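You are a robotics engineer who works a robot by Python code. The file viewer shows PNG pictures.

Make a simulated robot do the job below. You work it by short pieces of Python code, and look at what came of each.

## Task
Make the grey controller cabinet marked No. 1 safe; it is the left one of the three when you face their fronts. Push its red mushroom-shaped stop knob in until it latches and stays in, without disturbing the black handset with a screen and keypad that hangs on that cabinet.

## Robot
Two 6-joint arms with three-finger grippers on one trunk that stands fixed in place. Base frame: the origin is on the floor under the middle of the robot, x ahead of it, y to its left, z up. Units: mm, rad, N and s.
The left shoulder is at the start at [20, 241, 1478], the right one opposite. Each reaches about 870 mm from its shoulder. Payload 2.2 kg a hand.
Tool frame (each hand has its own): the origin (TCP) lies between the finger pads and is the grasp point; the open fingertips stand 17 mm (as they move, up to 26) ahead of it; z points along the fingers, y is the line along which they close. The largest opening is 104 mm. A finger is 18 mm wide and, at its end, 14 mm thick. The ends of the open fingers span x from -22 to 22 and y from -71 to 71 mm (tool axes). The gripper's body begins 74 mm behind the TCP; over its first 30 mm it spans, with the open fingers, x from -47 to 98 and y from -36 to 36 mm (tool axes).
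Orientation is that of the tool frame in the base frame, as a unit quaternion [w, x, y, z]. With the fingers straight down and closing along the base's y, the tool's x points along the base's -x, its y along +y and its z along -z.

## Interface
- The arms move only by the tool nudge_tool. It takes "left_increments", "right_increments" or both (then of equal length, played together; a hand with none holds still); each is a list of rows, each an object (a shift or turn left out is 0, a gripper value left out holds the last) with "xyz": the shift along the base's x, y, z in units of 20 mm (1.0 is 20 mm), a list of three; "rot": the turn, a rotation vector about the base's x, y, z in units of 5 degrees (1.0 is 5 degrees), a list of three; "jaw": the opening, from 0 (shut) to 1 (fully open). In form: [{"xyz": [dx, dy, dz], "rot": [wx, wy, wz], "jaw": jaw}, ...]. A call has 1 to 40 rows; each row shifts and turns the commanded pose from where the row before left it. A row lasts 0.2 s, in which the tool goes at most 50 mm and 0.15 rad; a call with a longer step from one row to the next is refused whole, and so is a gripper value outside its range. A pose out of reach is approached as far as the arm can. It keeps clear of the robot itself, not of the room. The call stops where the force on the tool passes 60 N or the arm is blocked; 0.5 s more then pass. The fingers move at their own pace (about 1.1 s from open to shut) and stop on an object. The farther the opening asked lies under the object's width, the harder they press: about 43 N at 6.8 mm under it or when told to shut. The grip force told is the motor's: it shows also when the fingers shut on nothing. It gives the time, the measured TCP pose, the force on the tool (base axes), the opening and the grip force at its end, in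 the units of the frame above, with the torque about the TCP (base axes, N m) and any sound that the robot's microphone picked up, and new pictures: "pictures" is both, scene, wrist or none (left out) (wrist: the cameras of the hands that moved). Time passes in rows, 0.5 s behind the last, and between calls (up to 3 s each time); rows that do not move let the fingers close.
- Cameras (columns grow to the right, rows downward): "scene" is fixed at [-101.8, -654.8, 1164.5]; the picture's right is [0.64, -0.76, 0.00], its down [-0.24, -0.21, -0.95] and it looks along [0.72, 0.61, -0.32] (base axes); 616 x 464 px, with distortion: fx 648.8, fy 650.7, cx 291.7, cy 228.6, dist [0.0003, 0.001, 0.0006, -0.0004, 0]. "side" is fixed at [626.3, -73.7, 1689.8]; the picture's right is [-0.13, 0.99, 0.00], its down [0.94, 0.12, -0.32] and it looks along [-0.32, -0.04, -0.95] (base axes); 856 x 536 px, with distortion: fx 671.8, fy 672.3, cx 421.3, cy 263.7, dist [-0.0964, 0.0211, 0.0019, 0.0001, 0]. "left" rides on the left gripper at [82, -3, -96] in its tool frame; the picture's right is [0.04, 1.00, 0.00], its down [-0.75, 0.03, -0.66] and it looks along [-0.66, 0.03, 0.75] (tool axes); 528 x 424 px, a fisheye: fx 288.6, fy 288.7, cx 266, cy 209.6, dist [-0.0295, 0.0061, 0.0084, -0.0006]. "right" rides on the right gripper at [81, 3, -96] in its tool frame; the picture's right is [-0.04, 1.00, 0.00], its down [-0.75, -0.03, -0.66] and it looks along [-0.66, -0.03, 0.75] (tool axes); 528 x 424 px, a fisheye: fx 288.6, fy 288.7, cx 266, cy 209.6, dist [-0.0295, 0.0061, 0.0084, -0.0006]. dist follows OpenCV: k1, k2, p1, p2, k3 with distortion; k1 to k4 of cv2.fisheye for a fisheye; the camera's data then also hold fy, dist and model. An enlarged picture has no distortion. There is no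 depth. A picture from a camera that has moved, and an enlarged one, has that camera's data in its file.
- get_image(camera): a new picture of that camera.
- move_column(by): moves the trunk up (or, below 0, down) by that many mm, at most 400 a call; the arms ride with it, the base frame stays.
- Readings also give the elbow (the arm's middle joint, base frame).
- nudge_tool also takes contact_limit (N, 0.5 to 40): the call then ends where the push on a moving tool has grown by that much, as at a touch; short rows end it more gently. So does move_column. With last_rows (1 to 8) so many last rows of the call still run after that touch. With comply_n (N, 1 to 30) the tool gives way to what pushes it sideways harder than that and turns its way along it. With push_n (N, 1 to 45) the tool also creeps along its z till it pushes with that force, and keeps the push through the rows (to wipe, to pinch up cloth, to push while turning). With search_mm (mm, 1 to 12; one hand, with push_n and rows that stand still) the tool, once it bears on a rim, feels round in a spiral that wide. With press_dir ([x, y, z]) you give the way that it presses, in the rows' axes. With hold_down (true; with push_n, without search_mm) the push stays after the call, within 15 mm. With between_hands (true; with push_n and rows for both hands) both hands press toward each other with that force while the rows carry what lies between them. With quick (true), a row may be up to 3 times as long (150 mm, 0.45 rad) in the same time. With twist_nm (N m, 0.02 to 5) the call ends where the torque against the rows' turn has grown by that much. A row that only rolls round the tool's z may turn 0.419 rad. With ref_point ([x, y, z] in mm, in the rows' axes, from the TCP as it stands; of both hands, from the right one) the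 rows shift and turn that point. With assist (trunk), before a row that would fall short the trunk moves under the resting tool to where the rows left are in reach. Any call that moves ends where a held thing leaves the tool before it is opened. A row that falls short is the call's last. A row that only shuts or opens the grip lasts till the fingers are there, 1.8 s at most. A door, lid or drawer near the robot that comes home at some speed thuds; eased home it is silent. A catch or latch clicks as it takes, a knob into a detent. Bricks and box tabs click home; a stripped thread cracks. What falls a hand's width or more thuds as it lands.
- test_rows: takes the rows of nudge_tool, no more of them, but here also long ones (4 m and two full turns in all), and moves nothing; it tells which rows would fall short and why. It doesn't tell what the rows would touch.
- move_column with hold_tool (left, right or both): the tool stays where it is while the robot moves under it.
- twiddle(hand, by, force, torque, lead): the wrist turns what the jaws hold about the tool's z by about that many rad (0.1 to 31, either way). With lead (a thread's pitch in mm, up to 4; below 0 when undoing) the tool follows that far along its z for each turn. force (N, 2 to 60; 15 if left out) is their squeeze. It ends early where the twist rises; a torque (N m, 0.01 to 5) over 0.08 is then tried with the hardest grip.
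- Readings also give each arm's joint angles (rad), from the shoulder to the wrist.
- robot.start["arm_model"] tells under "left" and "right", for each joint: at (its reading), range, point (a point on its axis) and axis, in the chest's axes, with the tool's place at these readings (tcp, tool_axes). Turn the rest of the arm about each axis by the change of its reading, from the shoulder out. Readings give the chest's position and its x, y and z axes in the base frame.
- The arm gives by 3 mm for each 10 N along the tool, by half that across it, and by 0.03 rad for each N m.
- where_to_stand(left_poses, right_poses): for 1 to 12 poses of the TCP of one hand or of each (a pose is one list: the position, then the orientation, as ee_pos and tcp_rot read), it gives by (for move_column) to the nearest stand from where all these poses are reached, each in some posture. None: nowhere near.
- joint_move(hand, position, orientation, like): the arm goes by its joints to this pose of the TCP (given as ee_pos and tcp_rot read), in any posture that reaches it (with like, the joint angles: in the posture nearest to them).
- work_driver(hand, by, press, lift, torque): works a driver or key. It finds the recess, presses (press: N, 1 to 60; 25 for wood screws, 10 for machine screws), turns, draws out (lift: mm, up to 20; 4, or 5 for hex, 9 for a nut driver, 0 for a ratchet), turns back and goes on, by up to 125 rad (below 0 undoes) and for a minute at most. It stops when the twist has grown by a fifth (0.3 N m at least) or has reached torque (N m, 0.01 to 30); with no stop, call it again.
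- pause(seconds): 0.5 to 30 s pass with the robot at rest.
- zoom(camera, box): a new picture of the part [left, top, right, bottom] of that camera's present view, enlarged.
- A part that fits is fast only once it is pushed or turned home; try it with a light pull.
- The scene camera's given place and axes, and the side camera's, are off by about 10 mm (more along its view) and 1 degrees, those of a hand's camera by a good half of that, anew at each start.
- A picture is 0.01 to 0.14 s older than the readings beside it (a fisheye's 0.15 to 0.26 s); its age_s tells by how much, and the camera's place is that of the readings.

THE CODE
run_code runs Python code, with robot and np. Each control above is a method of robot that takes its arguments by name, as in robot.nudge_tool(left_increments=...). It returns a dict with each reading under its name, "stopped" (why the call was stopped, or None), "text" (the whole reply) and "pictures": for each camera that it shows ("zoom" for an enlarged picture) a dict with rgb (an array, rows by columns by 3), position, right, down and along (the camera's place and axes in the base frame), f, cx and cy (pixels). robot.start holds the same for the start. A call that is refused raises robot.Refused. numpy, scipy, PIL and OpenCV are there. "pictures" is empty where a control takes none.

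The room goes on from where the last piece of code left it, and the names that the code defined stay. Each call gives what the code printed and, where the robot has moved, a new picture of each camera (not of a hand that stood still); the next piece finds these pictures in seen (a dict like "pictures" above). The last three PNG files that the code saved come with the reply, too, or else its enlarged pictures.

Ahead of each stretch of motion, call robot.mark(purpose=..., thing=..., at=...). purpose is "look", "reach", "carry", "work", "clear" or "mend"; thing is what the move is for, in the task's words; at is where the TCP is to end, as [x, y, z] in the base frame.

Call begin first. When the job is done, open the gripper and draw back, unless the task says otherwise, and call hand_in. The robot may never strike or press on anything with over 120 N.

Request:
begin()

```text
The code runs in /workdir/runs/start0.
clock: 0.0
left_ee_pos: [500.9, 241.6, 983.4]
left_tcp_rot: [0.0, -0.001, 1.0, 0.001]
left_force: [0.3, -0.1, -0.4]
left_wrist_torque: [0.01, -0.01, 0.02]
left_finger_gap: 104.0
left_grasp_force: 0.1
left_joint angles: [0.403, 0.002, 0.0, 1.332, 0.002, -1.735, 0.002]
left_elbow: [184.9, 244.5, 1173.9]
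right_ee_pos: [286.5, -350.8, 1043.9]
right_tcp_rot: [0.0, 0.0, 1.0, 0.0]
right_force: [0.8, 0.3, -0.5]
right_wrist_torque: [-0.02, -0.02, -0.02]
right_finger_gap: 104.1
right_grasp_force: 0.0
right_joint angles: [-0.223, 0.616, 0.0, 2.168, 0.623, -1.838, 0.344]
right_elbow: [-11.8, -442.4, 1199.8]
trunk travel left (down, up): [-670.0, 72.0]
chest position: [0.4, -0.6, 1477.5]
chest axes: [[1.0, -0.0002, -0.0014], [0.0002, 1.0, 0.0001], [0.0014, -0.0001, 1.0]]
at 0 s; pictures: scene, right, left, side
```

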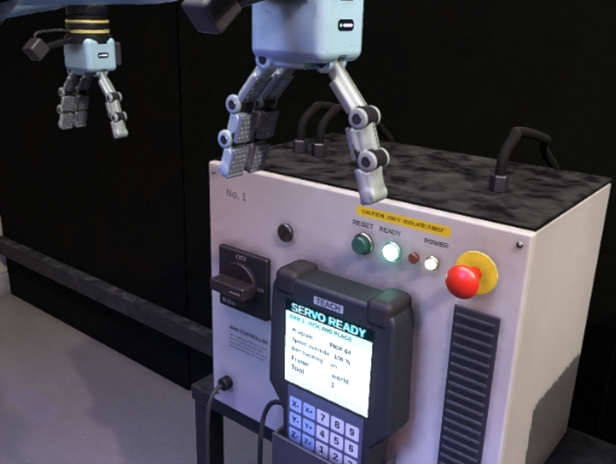

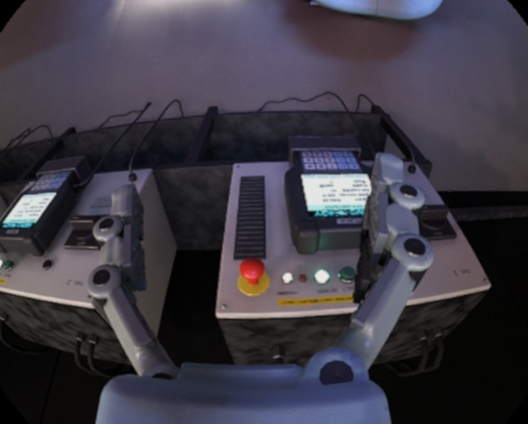

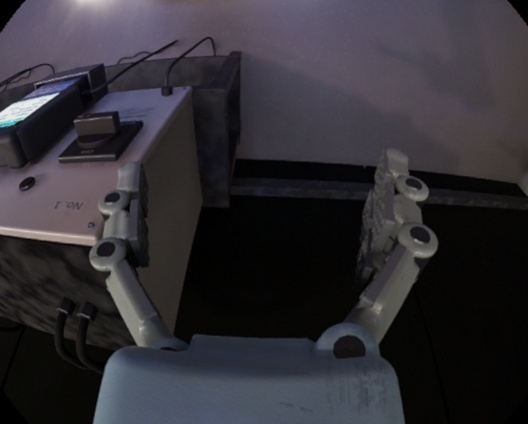

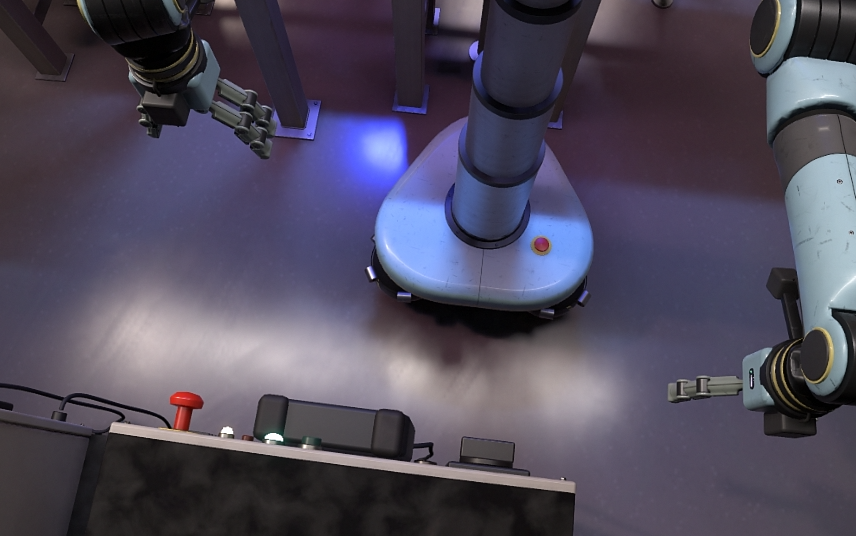

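```python
import pprint
s=robot.start
print(s.keys())
for k,v in s['pictures'].items():
    print(k,{a:b for a,b in v.items() if a!='rgb'})
pprint.pprint(s['arm_model'])
z1=robot.zoom(camera='scene',box=[420,230,520,310])
z2=robot.zoom(camera='side',box=[130,370,250,450])
z3=robot.zoom(camera='right',box=[208,240,298,312])
for z in (z1,z2,z3):
    print({a:b for a,b in z['pictures']['zoom'].items() if a!='rgb'}, z['pictures']['zoom']['rgb'].shape)
```

```text
dict_keys(['stopped', 'text', 'clock', 'left_ee_pos', 'left_tcp_rot', 'left_force', 'left_wrist_torque', 'left_finger_gap', 'left_grasp_force', 'left_joint angles', 'left_elbow', 'right_ee_pos', 'right_tcp_rot', 'right_force', 'right_wrist_torque', 'right_finger_gap', 'right_grasp_force', 'right_joint angles', 'right_elbow', 'trunk travel left (down, up)', 'chest position', 'chest axes', 'pictures', 'arm_model'])
scene {'position': array([-101.8, -654.8, 1164.5]), 'right': array([ 0.6448, -0.7643,  0.    ]), 'down': array([-0.2447, -0.2064, -0.9474]), 'along': array([ 0.7241,  0.6109, -0.3201]), 'f': 648.8, 'cx': 291.7, 'cy': 228.6, 'fy': 650.7, 'dist': array([ 0.0003,  0.001 ,  0.0006, -0.0004,  0.    ]), 'model': 'radial', 'age_s': 0.114}
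right {'position': array([ 205.9, -349.5, 1140.7]), 'right': array([ 3.970e-02,  9.992e-01, -3.000e-04]), 'down': array([ 0.7545, -0.0297,  0.6556]), 'along': array([ 0.6551, -0.0263, -0.755 ]), 'f': 288.6, 'cx': 266.0, 'cy': 209.6, 'fy': 288.7, 'dist': array([-0.0295,  0.0061,  0.0084, -0.0006]), 'model': 'fisheye', 'age_s': 0.206}
left {'position': array([ 419.5,  238.7, 1078.4]), 'right': array([-4.150e-02,  9.992e-01,  9.000e-04]), 'down': array([0.7535, 0.0307, 0.6567]), 'along': array([ 0.6562,  0.0279, -0.754 ]), 'f': 288.6, 'cx': 266.0, 'cy': 209.6, 'fy': 288.7, 'dist': array([-0.0295,  0.0061,  0.0084, -0.0006]), 'model': 'fisheye', 'age_s': 0.215}
side {'position': array([ 626.3,  -73.7, 1689.8]), 'right': array([-0.1272,  0.9919,  0.    ]), 'down': array([ 0.9389,  0.1204, -0.3225]), 'along': array([-0.3199, -0.041 , -0.9466]), 'f': 671.8, 'cx': 421.3, 'cy': 263.7, 'fy': 672.3, 'dist': array([-0.0964,  0.0211,  0.0019,  0.0001,  0.    ]), 'model': 'radial', 'age_s': 0.118}
{'left': {'at': [0.40404, 0.00087, 0.0, 1.33169, 0.00122, -1.73468, 0.00122],
          'axis': [[0.0, -1.0, 0.0001],
                   [0.9194, 0.0, 0.3934],
                   [0.0, 0.0, 0.0],
                   [0.0003, -1.0, -0.0007],
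                   [-0.9864, -0.0002, -0.1644],
                   [0.0002, -1.0, 0.0004],
                   [-0.0014, 0.0004, 1.0]],
          'point': [[19.6, 170.3, 0.2],
                    [19.6, 241.3, 0.2],
                    [60.1, 241.4, -94.4],
                    [182.6, 241.6, -303.3],
                    [287.6, 241.6, -316.7],
                    [500.0, 241.7, -281.2],
                    [500.1, 241.6, -336.2]],
          'range': [[-1.15192, 2.96706],
                    [-0.40143, 2.56563],
                    [0.0, 0.0],
                    [0.03491, 2.51327],
                    [-2.86234, 2.86234],
                    [-2.00713, 2.00713],
                    [-3.00197, 3.00197]],
          'slides': [False, False, False, False, False, False, False],
          'tcp': [500.3, 241.6, -493.4],
          'tool_axes': [[-1.0, -0.0014, -0.0014],
                        [-0.0014, 1.0, -0.0004],
                        [0.0014, -0.0004, -1.0]]},
 'right': {'at': [-0.22393, 0.61628, 0.0, 2.16805, 0.62326, -1.83731, 0.34331],
           'axis': [[0.0, -1.0, 0.0001],
                    [-0.9751, 0.0, 0.2218],
                    [0.0, 0.0, 0.0],
                    [0.1282, -0.816, 0.5637],
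                    [0.9081, 0.325, 0.264],
                    [0.3368, -0.9416, 0.0009],
                    [0.0009, -0.0006, -1.0]],
           'point': [[19.6, -170.1, 0.3],
                     [19.6, -241.1, 0.3],
                     [1.0, -300.6, -81.7],
                     [-12.9, -439.5, -279.5],
                     [91.3, -421.1, -276.6],
                     [287.0, -351.0, -219.7],
                     [287.0, -351.1, -274.7]],
           'range': [[-1.15192, 2.96706],
                     [-0.40143, 2.56563],
                     [0.0, 0.0],
                     [0.03491, 2.51327],
                     [-2.86234, 2.86234],
                     [-2.00713, 2.00713],
                     [-3.00197, 3.00197]],
           'slides': [False, False, False, False, False, False, False],
           'tcp': [287.1, -351.2, -431.9],
           'tool_axes': [[-1.0, -0.0002, -0.0009],
                         [-0.0002, 1.0, -0.0006],
                         [0.0009, -0.0006, -1.0]]}}
{'position': array([-101.8, -654.8, 1164.5]), 'right': array([ 0.6448, -0.7643,  0.    ]), 'down': array([-0.2447, -0.2064, -0.9474]), 'along': array([ 0.7241,  0.6109, -0.3201]), 'f': 3759.4, 'cx': -725.6, 'cy': -8.0, 'age_s': 0.114} (462, 616, 3)
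{'position': array([ 626.3,  -73.7, 1689.8]), 'right': array([-0.1272,  0.9919,  0.    ]), 'down': array([ 0.9389,  0.1204, -0.3225]), 'along': array([-0.3199, -0.041 , -0.9466]), 'f': 4318.2, 'cx': 1942.2, 'cy': -687.5, 'age_s': 0.118} (537, 856, 3)
{'position': array([ 205.9, -349.5, 1140.7]), 'right': array([ 3.970e-02,  9.992e-01, -3.000e-04]), 'down': array([ 0.7545, -0.0297,  0.6556]), 'along': array([ 0.6551, -0.0263, -0.755 ]), 'f': 1596.0, 'cx': 341.3, 'cy': -122.0, 'age_s': 0.206} (528, 528, 3)
at 0 s; pictures: 002_zoom.png, 003_zoom.png, 004_zoom.png
```

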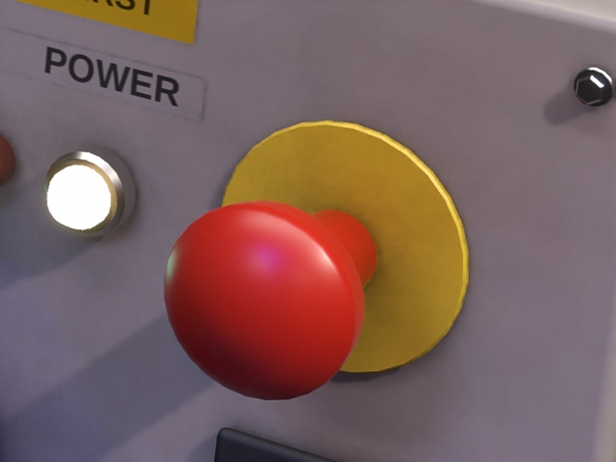

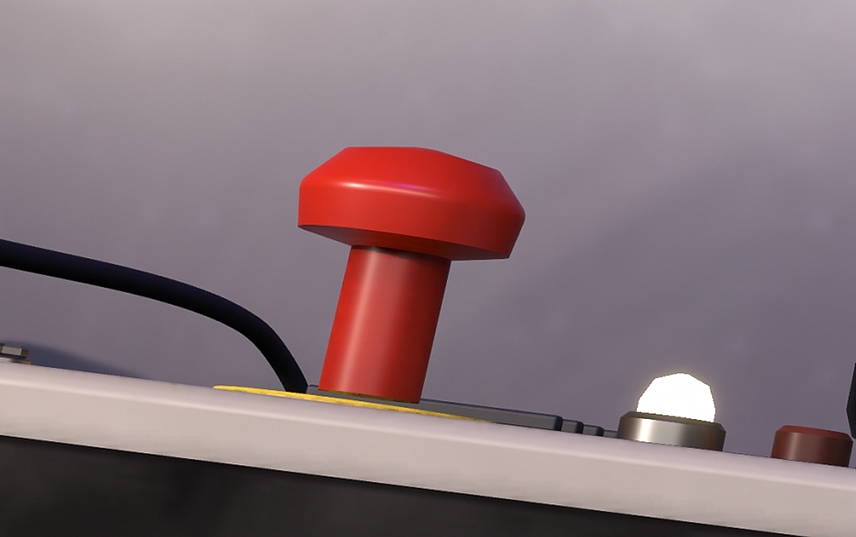

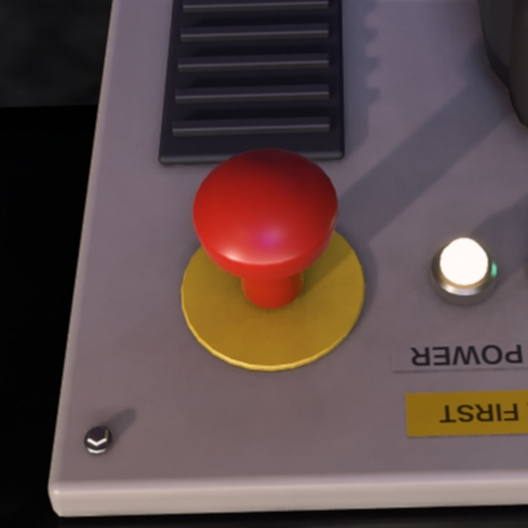

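```python
import cv2
def ray(p,u,v):
    f=p['f'];fy=p.get('fy',f)
    K=np.array([[f,0,p['cx']],[0,fy,p['cy']],[0,0,1.]])
    pt=np.array([[[u,v]]],float)
    if 'dist' in p and p.get('model')=='fisheye':
        x,y=cv2.fisheye.undistortPoints(pt,K,np.array(p['dist'],float))[0,0]
    elif 'dist' in p:
        x,y=cv2.undistortPoints(pt,K,np.array(p['dist'],float))[0,0]
    else:
        x,y=(u-p['cx'])/f,(v-p['cy'])/fy
    d=x*np.array(p['right'])+y*np.array(p['down'])+np.array(p['along'])
    return np.array(p['position'],float),d/np.linalg.norm(d)
def tri(rs):
    A=np.zeros((3,3));b=np.zeros(3)
    for o,d in rs:
        M=np.eye(3)-np.outer(d,d);A+=M;b+=M@o
    x=np.linalg.solve(A,b)
    return x.round(1),[round(float(np.linalg.norm(np.cross(x-o,d))),1) for o,d in rs]
Z1,Z2,Z3=[z['pictures']['zoom'] for z in (z1,z2,z3)]
P=s['pictures']
for n,pts in dict(cap=[(266,300),(412,215),(266,215)],disc=[(345,247),(368,402),(273,290)],screw=[(594,87),(10,350),(98,440)],power=[(80,197),(676,400),(464,262)]).items():
    rs=[ray(Z,*p) for Z,p in zip((Z1,Z2,Z3),pts)]
    print(n,tri(rs),tri(rs[:2]),tri(rs[1:]),tri(rs[::2]))
print('TR',tri([ray(P['scene'],531,232),ray(P['side'],111,424),ray(P['right'],216,316)]))
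print('TL',tri([ray(P['scene'],209,163),ray(P['side'],576,483),ray(P['right'],490,286),]))
print('key',tri([ray(P['scene'],284,233),ray(P['left'],27,183)]))
z4=robot.zoom(camera='scene',box=[200,40,420,220])
z5=robot.zoom(camera='side',box=[100,20,300,170])
```

```text
cap (array([ 557.9, -372.2,  869.5]), [12.6, 4.9, 12.4]) (array([ 559.3, -365.3,  867.1]), [6.9, 6.9]) (array([ 563.3, -378.7,  866.6]), [6.4, 6.4]) (array([ 527.6, -377.9,  886.7]), [8.7, 8.7])
disc (array([ 592.5, -372.4,  869.8]), [12.3, 4.8, 12.6]) (array([ 594. , -365.4,  867.6]), [6.5, 6.5]) (array([ 597.9, -378.7,  867.1]), [6.8, 6.8]) (array([ 558.9, -378.6,  887.7]), [8.3, 8.3])
screw (array([ 592.9, -418.7,  916. ]), [11.8, 5.2, 11.2]) (array([ 595.2, -412.4,  914. ]), [6.7, 6.7]) (array([ 598.1, -425.5,  913.6]), [5.7, 5.7]) (array([ 560.6, -421.3,  930. ]), [6.8, 6.8])
power (array([ 585. , -316.8,  867.7]), [13.1, 4.7, 13.3]) (array([ 585.9, -309.2,  866.4]), [6.8, 6.8]) (array([ 590.8, -323. ,  863.9]), [7.0, 7.0]) (array([ 546.6, -328. ,  888.8]), [8.6, 8.6])
TR (array([ 597.5, -429.6,  932.2]), [13.0, 6.2, 12.2])
TL (array([599.8,  89.1, 926.4]), [16.8, 4.6, 21.2])
key (array([585.3, -60.1, 850.5]), [0.1, 0.1])
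at 0 s; pictures: 005_zoom.png, 006_zoom.png
```

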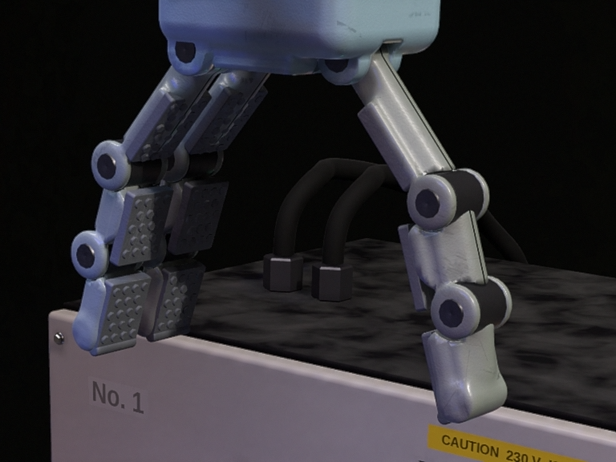

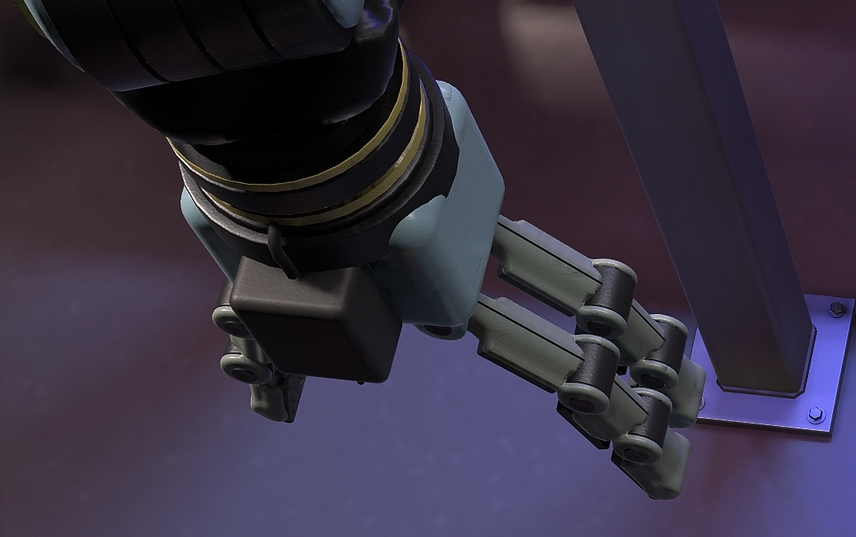

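```python
from scipy.spatial.transform import Rotation as Rot
from scipy.optimize import least_squares
obs={
 'cap':[('scene',Z1,266,300),('side',Z2,412,215),('right',Z3,266,215)],
 'disc':[('scene',Z1,345,247),('side',Z2,368,402),('right',Z3,273,290)],
 'screw':[('scene',Z1,594,87),('side',Z2,10,350),('right',Z3,98,440)],
 'power':[('scene',Z1,80,197),('side',Z2,676,400),('right',Z3,464,262)],
 'TR':[('scene',P['scene'],531,232),('side',P['side'],111,424),('right',P['right'],216,316)],
 'TL':[('scene',P['scene'],209,163),('side',P['side'],576,483),('right',P['right'],490,286)],
 'key':[('scene',P['scene'],284,233),('left',P['left'],27,183)],
 'screwL':[('scene',P['scene'],213,172),('left',P['left'],91,224),('side',P['side'],563,478)],
 'ready':[('scene',P['scene'],390,252),('side',P['side'],274,437),('right',P['right'],322,275)],
 'reset':[('scene',P['scene'],360,244),('side',P['side'],312,438),('right',P['right'],347,273)],
}
cams=['scene','side','right','left'];names=list(obs)
X0=np.array([tri([ray(p,u,v) for c,p,u,v in obs[n]])[0] for n in names])
sig={'scene':(10,1),'side':(10,1),'right':(6,.6),'left':(6,.6)}
def res(x):
    C=x[:24].reshape(4,6);X=x[24:].reshape(-1,3);r=[]
    for i,c in enumerate(cams):
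        r+=list(C[i,:3]/sig[c][0])+list(np.degrees(C[i,3:])/sig[c][1])
    for j,n in enumerate(names):
        for c,p,u,v in obs[n]:
            i=cams.index(c);o,d=ray(p,u,v);o=o+C[i,:3];d=Rot.from_rotvec(C[i,3:]).apply(d)
            e=X[j]-o;r+=list(np.cross(e/np.linalg.norm(e),d)/0.003)
    return np.array(r)
sol=least_squares(res,np.r_[np.zeros(24),X0.ravel()],x_scale='jac')
print(sol.cost);print(sol.x[:24].reshape(4,6).round(3))
for n,X in zip(names,sol.x[24:].reshape(-1,3)):print(n,X.round(1))
p0=np.array(s['right_ee_pos'])
for tilt in (0,10,15,20,30):
    pre=np.array([470,-372,875.]);
    rows=[{'xyz':list((pre-p0)/20),'rot':[0,-(90-tilt)/5,0],'jaw':0},{'xyz':[4,0,0]}]
    print(tilt,robot.test_rows(right_increments=rows)['text'])
```

```text
4.72959025883265
[[ 2.087e+00 -7.467e+00  1.095e+00 -1.900e-02 -2.000e-03 -1.200e-02]
 [ 2.304e+00 -3.730e+00 -7.885e+00 -4.000e-03 -7.000e-03 -6.000e-03]
 [-4.615e+00  3.374e+00 -9.000e-03  5.000e-03  3.000e-03  9.000e-03]
 [ 3.035e+00  6.570e-01  2.453e+00 -1.000e-03 -3.000e-03  2.000e-03]]
cap [ 569.  -377.8  859.7]
disc [ 604.  -378.   860.5]
screw [ 604.1 -424.9  907.9]
power [ 596.  -321.2  858.1]
TR [ 608.2 -436.6  924.5]
TL [607.2  86.2 918.6]
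key [600.  -77.9 839.7]
screwL [602.4  74.4 905.7]
ready [ 594.7 -262.9  857.7]
reset [ 590.8 -219.1  859.1]
0 right hand would fall short: row 1, 2 (row 1: the arm can't take that pose from this posture; short by 68.0 mm and 0.419 rad; the last pose is in reach with the trunk moved by -100.0 mm; with assist the robot looks for a place from which the rows are in reach)
10 right hand would fall short: row 1, 2 (row 1: the arm can't take that pose from this posture; short by 50.0 mm and 0.279 rad; another posture of the arm reaches the last pose; with assist the robot looks for a place from which the rows are in reach)
15 right hand would fall short: row 1, 2 (row 1: the arm can't take that pose from this posture; short by 41.0 mm and 0.209 rad; another posture of the arm reaches the last pose; with assist the robot looks for a place from which the rows are in reach)
20 right hand would fall short: row 1 (row 1: the arm can't take that pose from this posture; short by 26.0 mm and 0.122 rad; another posture of the arm reaches the last pose; with assist the robot looks for a place from which the rows are in reach)
30 every row is in reach
at 0 s; pictures: scene, side
```

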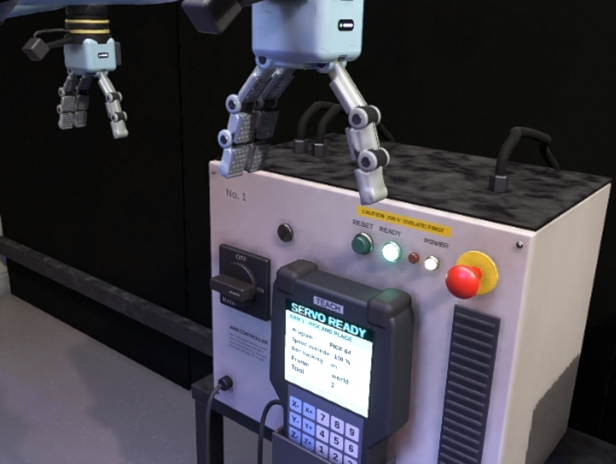

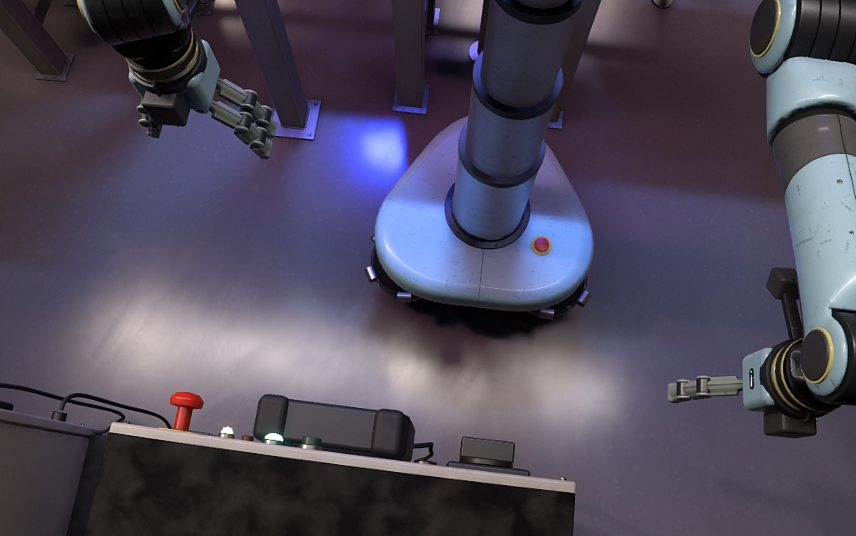

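```python
M=s['arm_model']['right']
def fk(q,chest):
    R=np.eye(3);t=np.zeros(3)
    for i in range(7):
        a=np.array(M['axis'][i]);
        if np.linalg.norm(a)<.5: continue
        Ri=Rot.from_rotvec(a/np.linalg.norm(a)*(q[i]-M['at'][i])).as_matrix();pt=np.array(M['point'][i])
        t=t+R@(pt-Ri@pt);R=R@Ri
    return R@np.array(M['tcp'])+t+chest, R@np.array(M['tool_axes']).T
def ik(p,R,q0,chest):
    def f(q):
        a,b=fk(q,chest);return np.r_[(a-p)/200,Rot.from_matrix(b@R.T).as_rotvec(),1e-3*(q-q0)]
    r=least_squares(f,q0);return r.x,np.linalg.norm(r.fun[:6])
R0=Rot.from_quat([0,1,0,0])
for dz,tilt in ((0,30),(0,40),(-100,0),(-130,0),(-160,0),(-100,15)):
    chest=np.array([0.4,-.6,1477.5+dz]);q=np.array(s['right_joint angles']);a=p0+[0,0,dz];b=np.array([480,-378,860.])
    print('dz',dz,'tilt',tilt)
    for t in np.linspace(0,1,21)[1:]:
        R=(Rot.from_rotvec([0,-np.radians(90-tilt)*t,0])*R0).as_matrix()
        q,e=ik(a+(b-a)*t,R,q,chest)
        if round(t*20)%4==0: print('  ',round(t,2),q.round(2),round(e,3))
    for x in (520,560):
        q,e=ik(np.array([x,-378,860.]),R,q,chest);print('  x',x,q.round(2),round(e,3))
print(robot.where_to_stand(right_poses=[[480,-378,860,.7071,0,.7071,0],[560,-378,860,.7071,0,.7071,0],[430,-378,860,.7071,0,.7071,0]])['text'])
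```

```text
dz 0 tilt 30
   0.2 [-0.27  0.56  0.    2.08  0.49 -1.53  0.26] 0.0
   0.4 [-0.29  0.49  0.    1.94  0.39 -1.2   0.18] 0.0
   0.6 [-0.27  0.41  0.    1.75  0.34 -0.84  0.1 ] 0.0
   0.8 [-0.19  0.33 -0.    1.48  0.39 -0.46 -0.07] 0.0
   1.0 [-0.04  0.27  0.    1.08  1.72 -0.12 -1.48] 0.0
  x 520 [ 0.09  0.25  0.    0.94  1.8  -0.15 -1.6 ] 0.0
  x 560 [ 0.25  0.23  0.    0.73  2.03 -0.18 -1.87] 0.0
dz 0 tilt 40
   0.2 [-0.25  0.55 -0.    2.06  0.49 -1.58  0.25] 0.0
   0.4 [-0.25  0.48 -0.    1.93  0.41 -1.3   0.17] 0.0
   0.6 [-0.22  0.41 -0.    1.75  0.35 -0.99  0.08] 0.0
   0.8 [-0.15  0.34 -0.    1.51  0.36 -0.66 -0.03] 0.0
   1.0 [-0.03  0.28 -0.    1.18  0.6  -0.31 -0.35] 0.0
  x 520 [ 0.1   0.26 -0.    1.04  0.65 -0.31 -0.44] 0.0
  x 560 [ 0.25  0.24 -0.    0.85  0.75 -0.28 -0.59] 0.0
dz -100 tilt 0
   0.2 [-0.35  0.64  0.    2.17  0.5  -1.42  0.35] 0.0
   0.4 [-0.43  0.59 -0.    2.08  0.34 -0.98  0.33] 0.0
   0.6 [-0.43  0.48  0.    1.9   0.19 -0.51  0.31] 0.0
   0.8 [-0.33  0.37 -0.    1.6  -0.37 -0.01  0.73] 0.0
   1.0 [-0.11  0.27  0.    1.13  0.06  0.55  0.22] 0.0
  x 520 [ 0.01  0.26  0.    1.01 -0.01  0.55  0.26] 0.0
  x 560 [ 0.15  0.24  0.    0.84 -0.06  0.59  0.29] 0.0
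dz -130 tilt 0
   0.2 [-0.34  0.66 -0.    2.18  0.51 -1.43  0.36] 0.0
   0.4 [-0.43  0.62 -0.    2.11  0.35 -1.    0.37] 0.0
   0.6 [-0.44  0.52 -0.    1.95  0.18 -0.56  0.36] 0.0
   0.8 [-0.35  0.4  -0.    1.69 -0.19 -0.08  0.59] 0.0
   1.0 [-0.17  0.3  -0.    1.29 -3.02 -0.44  3.33] 0.0
  x 520 [-0.05  0.28 -0.    1.18 -3.11 -0.44  3.39] 0.0
  x 560 [ 0.08  0.26 -0.    1.04 -3.19 -0.46  3.44] 0.0
dz -160 tilt 0
   0.2 [-0.34  0.68  0.    2.19  0.52 -1.44  0.38] 0.0
   0.4 [-0.43  0.66  0.    2.15  0.36 -1.02  0.4 ] 0.0
   0.6 [-0.45  0.56  0.    2.01  0.17 -0.6   0.41] 0.0
   0.8 [-0.38  0.44  0.    1.78 -0.18 -0.15  0.62] 0.0
   1.0 [-0.22  0.33  0.    1.43 -2.94 -0.35  3.27] 0.0
  x 520 [-0.1   0.31  0.    1.33 -3.05 -0.34  3.37] 0.0
  x 560 [ 0.03  0.28  0.    1.2  -3.17 -0.34  3.45] 0.0
dz -100 tilt 15
   0.2 [-0.31  0.62 -0.    2.15  0.52 -1.49  0.33] 0.0
   0.4 [-0.36  0.58 -0.    2.07  0.4  -1.13  0.3 ] 0.0
   0.6 [-0.37  0.5  -0.    1.93  0.29 -0.75  0.25] 0.0
   0.8 [-0.32  0.41 -0.    1.71  0.25 -0.34  0.17] 0.0
   1.0 [-0.19  0.32  0.    1.39  2.92 -0.11 -2.6 ] 0.0
  x 520 [-0.07  0.3   0.    1.28  2.63 -0.12 -2.34] 0.0
  x 560 [ 0.06  0.28  0.    1.15  2.49 -0.14 -2.23] 0.0
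by: -300.0
at 0 s; pictures: scene, side
```

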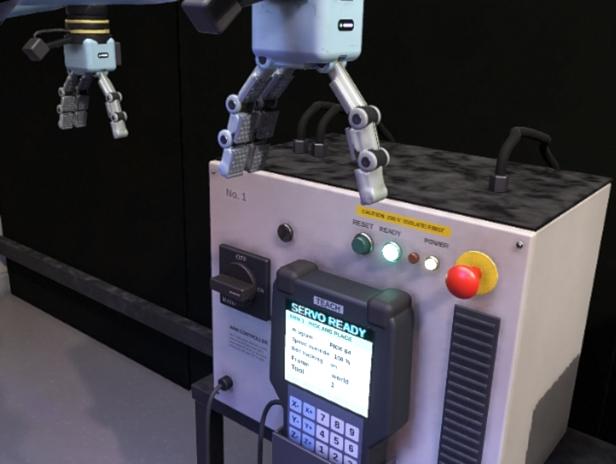

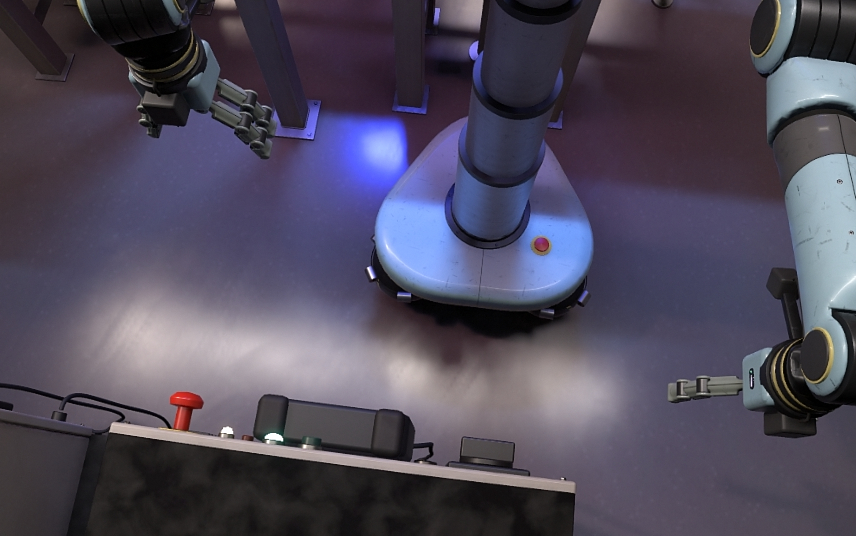

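```python
chest=np.array([0.4,-.6,1377.5]);RL=Rot.from_rotvec([0,np.pi/2,0]).as_matrix()
qg,e=ik(np.array([440,-378,860.]),RL,np.array([-0.11,0.27,0,1.13,0.06,0.55,0.22]),chest);print(qg.round(3),e)
q0=np.array(s['right_joint angles'])
for t in np.linspace(0,1,11):
    a,b=fk(q0+(qg-q0)*t,chest);print(round(t,1),a.round(0),b[:,2].round(2))
C=sol.x[:24].reshape(4,6)
def cray(c,p,u,v):
    i=cams.index(c);o,d=ray(p,u,v);return o+C[i,:3],Rot.from_rotvec(C[i,3:]).apply(d)
def onplane(r,ax,val):
    o,d=r;return (o+d*(val-o[ax])/d[ax]).round(0)
print('handset top right front',tri([cray('scene',P['scene'],392,305),cray('side',P['side'],262,396)]))
print('stand corner by left cam', onplane(cray('left',P['left'],240,55),0,600), onplane(cray('left',P['left'],190,88),0,605))
```

```text
[-0.227  0.289  0.     1.231  0.121  0.561  0.18 ] 3.6162024684882916e-07
0.0 [ 288. -352.  946.] [ 0. -0. -1.]
0.1 [ 330. -353.  921.] [ 0.17  0.04 -0.99]
0.2 [ 369. -359.  900.] [ 0.33  0.05 -0.94]
0.3 [ 402. -367.  885.] [ 0.48  0.05 -0.87]
0.4 [ 429. -378.  873.] [ 0.62  0.03 -0.79]
0.5 [ 449. -387.  864.] [ 0.73 -0.   -0.68]
0.6 [ 462. -395.  859.] [ 0.83 -0.02 -0.56]
0.7 [ 467. -398.  857.] [ 0.9  -0.04 -0.42]
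0.8 [ 465. -397.  856.] [ 0.96 -0.04 -0.28]
0.9 [ 456. -390.  857.] [ 0.99 -0.03 -0.14]
1.0 [ 440. -378.  860.] [1. 0. 0.]
handset top right front (array([ 544.9, -299.3,  812.8]), [0.5, 0.5])
stand corner by left cam [600. 162. 116.] [605.  83. 483.]
at 0 s; pictures: none, as the robot has not moved
```

```python
robot.mark(purpose='reach',thing='red stop knob of cabinet No. 1',at=[500,-378,860])
r=robot.move_column(by=-100);print(r['text'])
assert not r['stopped']
qg,e=ik(np.array([455,-378,860.]),RL,qg,chest)
r=robot.joint_move(hand='right',position=[455,-378,860],orientation=[.70711,0,.70711,0],like=[float(v) for v in qg.round(3)]);print(r['text'])
assert not r['stopped']
d=(np.array([500,-378,860])-np.array(r['right_ee_pos']))/20/6
r=robot.nudge_tool(right_increments=[{'xyz':[float(v) for v in d],'jaw':0} for _ in range(6)]);print(r['text'])
```

```text
clock: 1.8
left_ee_pos: [501.2, 242.2, 883.5]
left_tcp_rot: [0.0, -0.001, 1.0, 0.001]
left_force: [0.6, 0.7, 0.0]
left_wrist_torque: [0.0, -0.02, 0.01]
left_finger_gap: 104.0
left_grasp_force: 0.0
left_joint angles: [0.407, 0.0, 0.0, 1.339, 0.0, -1.738, 0.002]
left_elbow: [180.5, 241.5, 1075.9]
right_ee_pos: [289.2, -350.5, 946.5]
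right_tcp_rot: [0.0, 0.0, 1.0, 0.0]
right_force: [0.8, 0.2, 0.1]
right_wrist_torque: [0.02, -0.02, -0.01]
right_finger_gap: 104.1
right_grasp_force: 0.0
right_joint angles: [-0.222, 0.623, 0.0, 2.173, 0.628, -1.834, 0.349]
right_elbow: [-12.3, -445.7, 1101.2]
trunk travel left (down, up): [-570.0, 172.0]
chest position: [3.0, 0.6, 1376.9]
chest axes: [[1.0, 0.0, -0.0075], [0.0, 1.0, 0.0], [0.0075, 0.0, 1.0]]
clock: 5.2
left_ee_pos: [501.7, 241.8, 883.6]
left_tcp_rot: [0.0, -0.001, 1.0, 0.001]
left_force: [0.8, -0.2, 0.4]
left_wrist_torque: [-0.04, 0.04, 0.01]
left_finger_gap: 104.0
left_grasp_force: 0.0
left_joint angles: [0.407, 0.0, 0.0, 1.337, 0.0, -1.737, 0.002]
left_elbow: [180.5, 241.5, 1075.9]
right_ee_pos: [454.5, -378.0, 858.9]
right_tcp_rot: [0.707, 0.001, 0.707, -0.001]
right_force: [0.4, 0.2, 0.4]
right_wrist_torque: [0.01, 0.02, -0.02]
right_finger_gap: 104.1
right_grasp_force: 0.1
right_joint angles: [-0.183, 0.283, 0.0, 1.201, 0.108, 0.553, 0.183]
right_elbow: [-11.0, -335.9, 1049.3]
trunk travel left (down, up): [-570.0, 172.0]
chest position: [3.3, 0.6, 1376.8]
chest axes: [[1.0, 0.0, -0.0077], [0.0, 1.0, 0.0], [0.0077, 0.0, 1.0]]
clock: 6.9
left_ee_pos: [501.5, 241.6, 883.6]
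left_tcp_rot: [0.0, -0.001, 1.0, 0.001]
left_force: [0.0, -0.4, 0.1]
left_wrist_torque: [-0.02, 0.02, 0.04]
left_finger_gap: 104.0
left_grasp_force: 0.1
left_joint angles: [0.407, 0.0, 0.0, 1.337, 0.0, -1.737, 0.002]
left_elbow: [180.5, 241.5, 1075.9]
right_ee_pos: [500.1, -378.2, 861.0]
right_tcp_rot: [0.708, 0.0, 0.706, -0.002]
right_force: [-0.3, 0.2, -0.6]
right_wrist_torque: [0.01, 0.01, 0.0]
right_finger_gap: 0.1
right_grasp_force: 34.4
right_joint angles: [-0.054, 0.267, 0.0, 1.086, 0.038, 0.546, 0.23]
right_elbow: [32.9, -332.2, 1048.1]
right joints allow a turn about the tool's z of: [2.793, -3.142]
trunk travel left (down, up): [-570.0, 172.0]
chest position: [3.1, 0.5, 1376.8]
chest axes: [[1.0, 0.0, -0.0076], [0.0, 1.0, 0.0001], [0.0076, -0.0001, 1.0]]
at 7 s; pictures: scene, right, left, side
```

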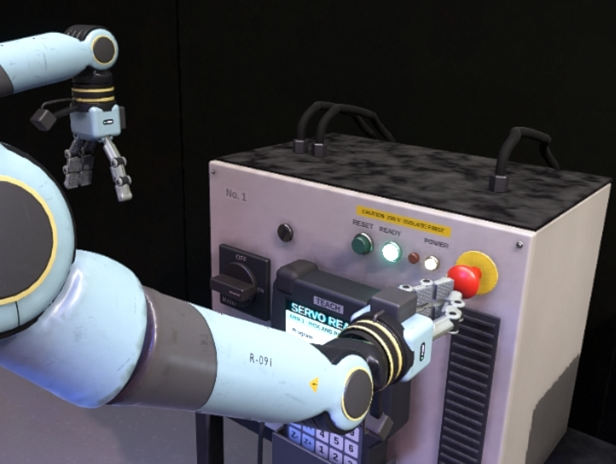

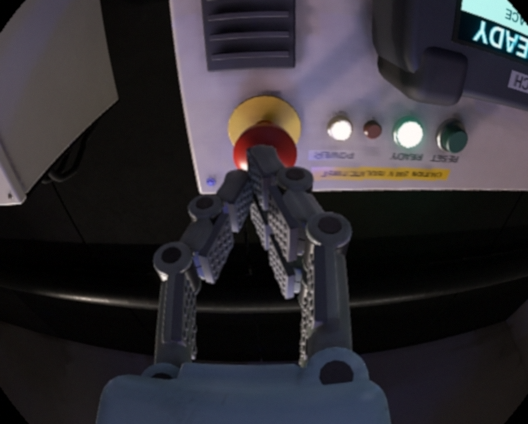

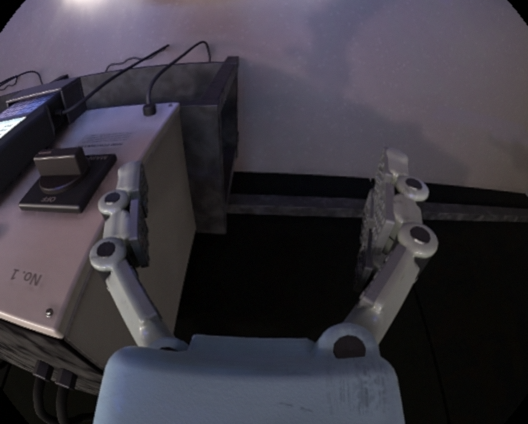

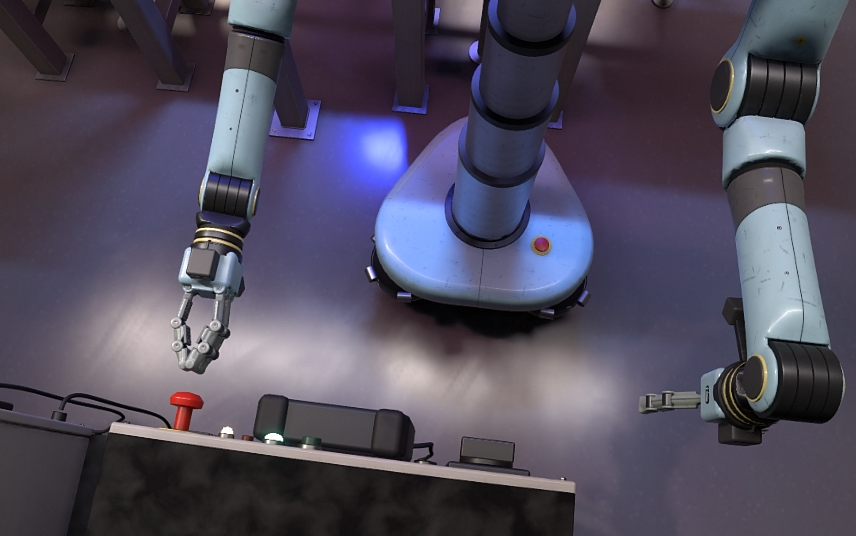

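```python
S1=dict(seen)
y1=robot.zoom(camera='scene',box=[400,245,520,335])['pictures']['zoom']
y2=robot.zoom(camera='side',box=[100,325,290,445])['pictures']['zoom']
y3=robot.zoom(camera='right',box=[195,70,355,230])['pictures']['zoom']
```

```text
at 7 s; pictures: 019_zoom.png, 020_zoom.png, 021_zoom.png
```

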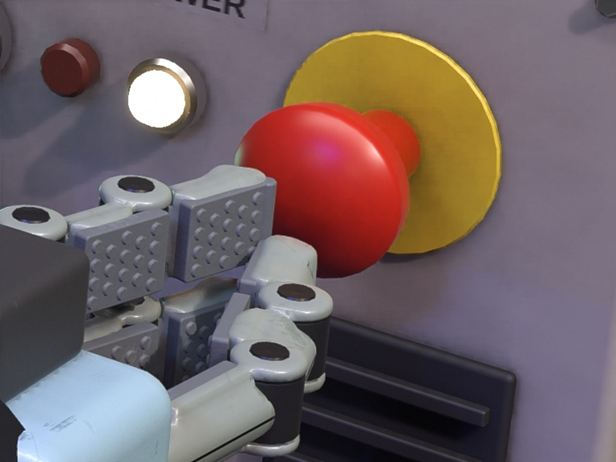

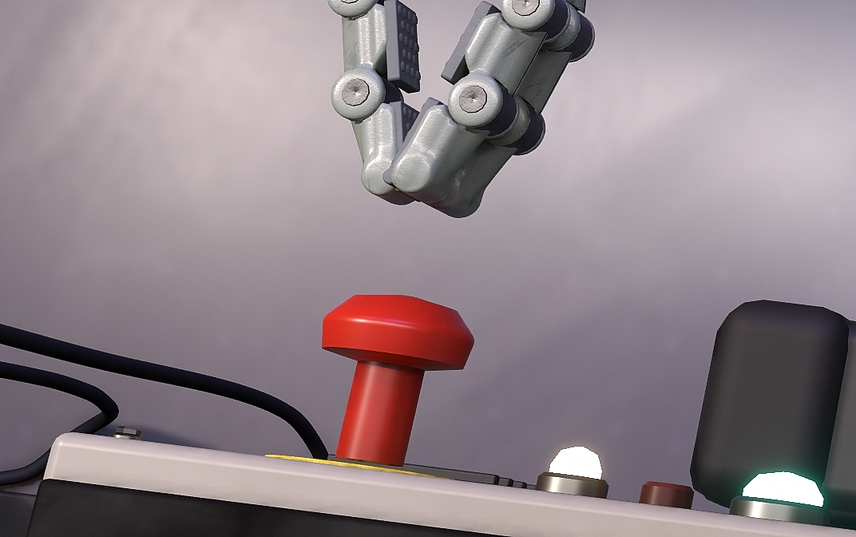

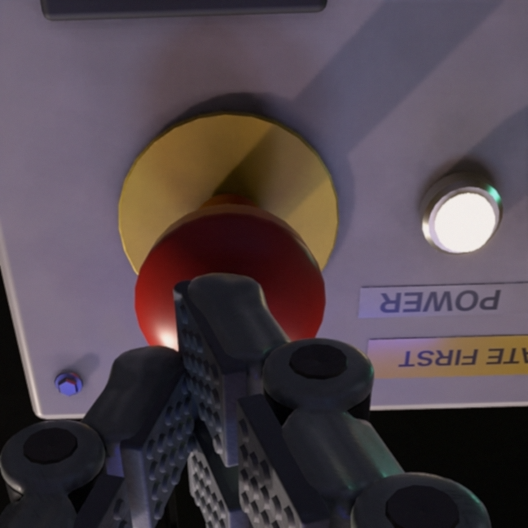

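```python
print('upper finger pad top corner',tri([cray('scene',y1,276,180),cray('side',y2,386,180)]))
print('thumb tip top',tri([cray('scene',y1,292,242),cray('side',y2,378,186)]))
print('cap',tri([cray('scene',y1,324,190),cray('side',y2,398,338)]))
print('disc',tri([cray('scene',y1,391,143),cray('side',y2,370,466)]))
# right camera, error carried in the tool frame
Rrel=Rot.from_rotvec([0,-np.pi/2,0]);i=2
def cray2(p,u,v):
    o,d=ray(p,u,v);return o+Rrel.apply(C[i,:3]),Rot.from_rotvec(Rrel.apply(C[i,3:])).apply(d)
for n,a,b in (('cap',(266,215),(231,296)),('disc',(273,290),(229,212)),('screw',(98,440),(68,383))):
    print(n,tri([cray('right',Z3,*a),cray2(y3,*b)]),tri([ray(Z3,*a),ray(y3,*b)]))
```

```text
upper finger pad top corner (array([ 527.3, -385.1,  877.4]), [0.2, 0.2])
thumb tip top (array([ 527.3, -391.1,  864.7]), [1.0, 1.0])
cap (array([ 568.3, -378.5,  859.4]), [0.0, 0.0])
disc (array([ 603.5, -378.3,  859.7]), [0.4, 0.4])
cap (array([ 562.2, -376. ,  865.1]), [1.0, 1.0]) (array([ 562.1, -382.2,  870.4]), [2.2, 2.2])
disc (array([ 600.2, -376.4,  863.4]), [1.0, 1.0]) (array([ 599.8, -382.8,  868.6]), [2.3, 2.3])
screw (array([ 598.1, -423. ,  911.8]), [0.5, 0.5]) (array([ 597.3, -429.2,  916.6]), [1.2, 1.2])
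at 7 s; pictures: none, as the robot has not moved
```

```python
def show(r):
    print('stopped:',r['stopped']);print('\n'.join(l for l in r['text'].split('\n') if not l.startswith(('left_','chest','trunk'))))
robot.mark(purpose='reach',thing='red stop knob of cabinet No. 1',at=[524,-374,864.5])
r=robot.nudge_tool(right_increments=[{'xyz':[8/20,4/3/20,3.5/3/20]}]*3,contact_limit=8);show(r)
robot.mark(purpose='work',thing='red stop knob of cabinet No. 1',at=[550,-374,864.5])
r=robot.nudge_tool(right_increments=[{'xyz':[.1,0,0]}]*17,contact_limit=30);show(r)
y1=robot.zoom(camera='scene',box=[340,215,530,357])['pictures']['zoom']
y2=robot.zoom(camera='side',box=[100,325,290,445])['pictures']['zoom']
```

```text
stopped: None
clock: 8.2
right_ee_pos: [524.3, -374.2, 865.6]
right_tcp_rot: [0.708, 0.0, 0.706, -0.004]
right_force: [-0.8, -1.1, -0.3]
right_wrist_torque: [0.03, -0.01, 0.05]
right_finger_gap: 0.1
right_grasp_force: 34.7
right_joint angles: [0.012, 0.251, 0.0, 1.035, 0.005, 0.532, 0.244]
right_elbow: [53.2, -326.8, 1045.0]
right joints allow a turn about the tool's z of: [2.618, -3.142]
stopped: stopped in row 15 (right hand): the force on the tool changed by as much as was asked; the commanded pose now lies on the row's line, as far along as the tool got
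clock: 11.8
right_ee_pos: [536.7, -374.1, 862.9]
right_tcp_rot: [0.709, 0.0, 0.705, -0.001]
right_force: [-9.8, 0.1, 1.7]
right_wrist_torque: [0.03, -0.1, 0.1]
right_finger_gap: 0.1
right_grasp_force: 36.6
right_joint angles: [0.063, 0.244, 0.0, 0.967, -0.021, 0.552, 0.262]
right_elbow: [71.8, -324.2, 1044.7]
right joints allow a turn about the tool's z of: [2.618, -3.142]
heard: click
stopped in row 15 (right hand): the force on the tool changed by as much as was asked; the commanded pose now lies on the row's line, as far along as the tool got
at 12 s; pictures: scene, right, side, 024_zoom.png, 025_zoom.png
```

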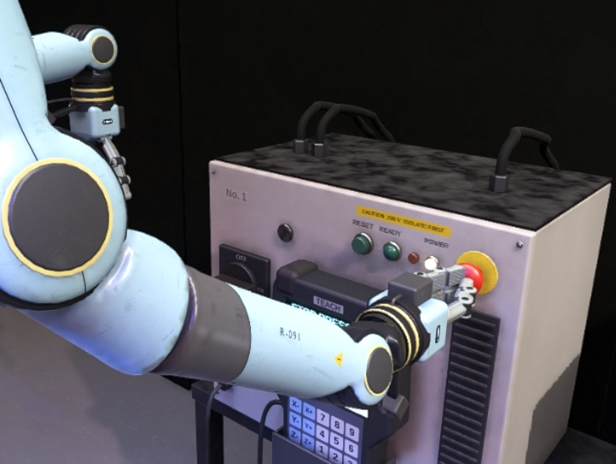

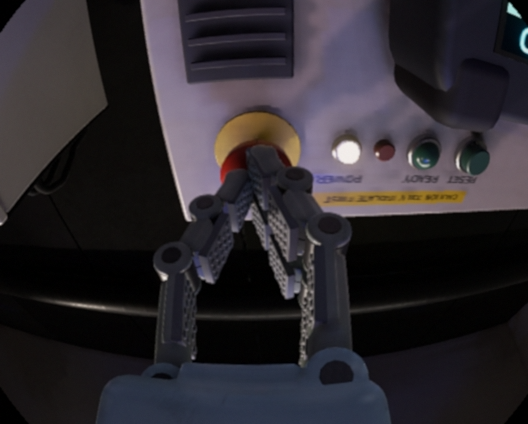

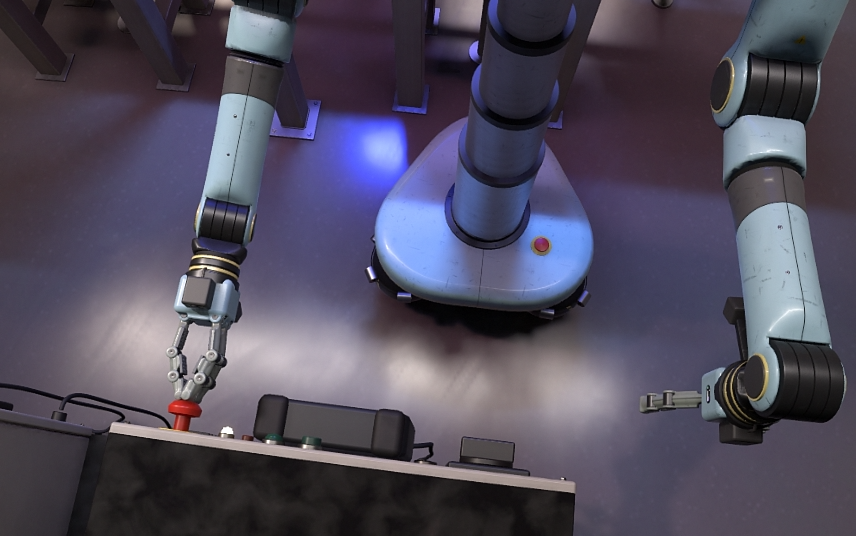

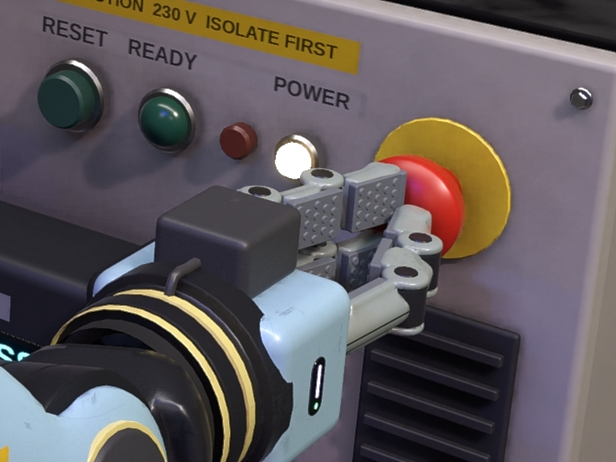

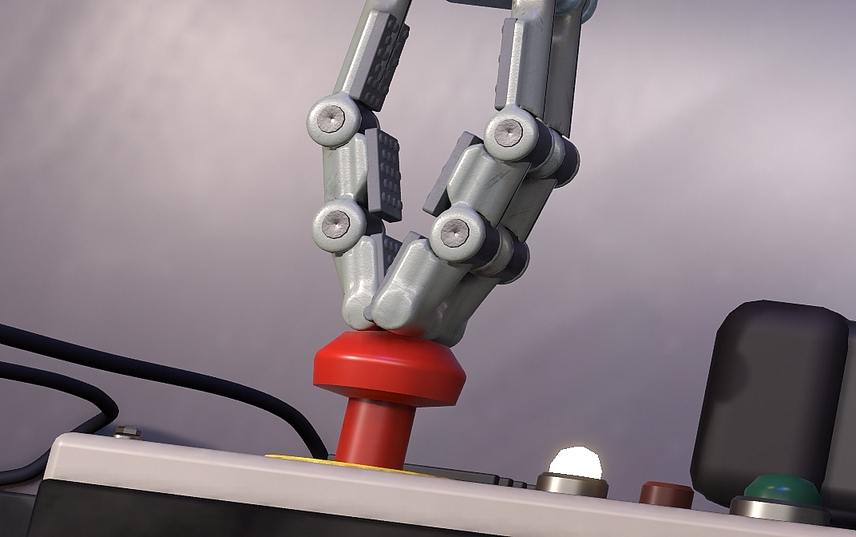

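```python
robot.mark(purpose='clear',thing='red stop knob of cabinet No. 1',at=[427,-374,864])
rows=[{'xyz':[-d/20,0,0]} for d in (8,14,16)]+[{'xyz':[-d/20,0,0],'jaw':1} for d in (16,16,14,12,9,5)]
t=robot.test_rows(right_increments=rows)['text'];print(t)
if 'every row' in t:
    r=robot.nudge_tool(right_increments=rows);show(r)
    y1=robot.zoom(camera='scene',box=[200,170,540,425])['pictures']['zoom']
    y2=robot.zoom(camera='side',box=[100,325,290,445])['pictures']['zoom']
    y3=robot.zoom(camera='right',box=[200,0,528,200])['pictures']['zoom']
```

```text
every row is in reach
stopped: None
clock: 14.0
right_ee_pos: [430.0, -373.2, 865.8]
right_tcp_rot: [0.707, -0.002, 0.707, -0.001]
right_force: [0.7, 0.3, -1.0]
right_wrist_torque: [0.01, 0.02, 0.0]
right_finger_gap: 103.7
right_grasp_force: 0.1
right_joint angles: [-0.26, 0.291, 0.0, 1.281, 0.143, 0.552, 0.155]
right_elbow: [-35.1, -341.1, 1054.3]
right joints allow a turn about the tool's z of: [2.793, -3.142]
at 14 s; pictures: scene, right, side, 029_zoom.png, 030_zoom.png, 031_zoom.png
```

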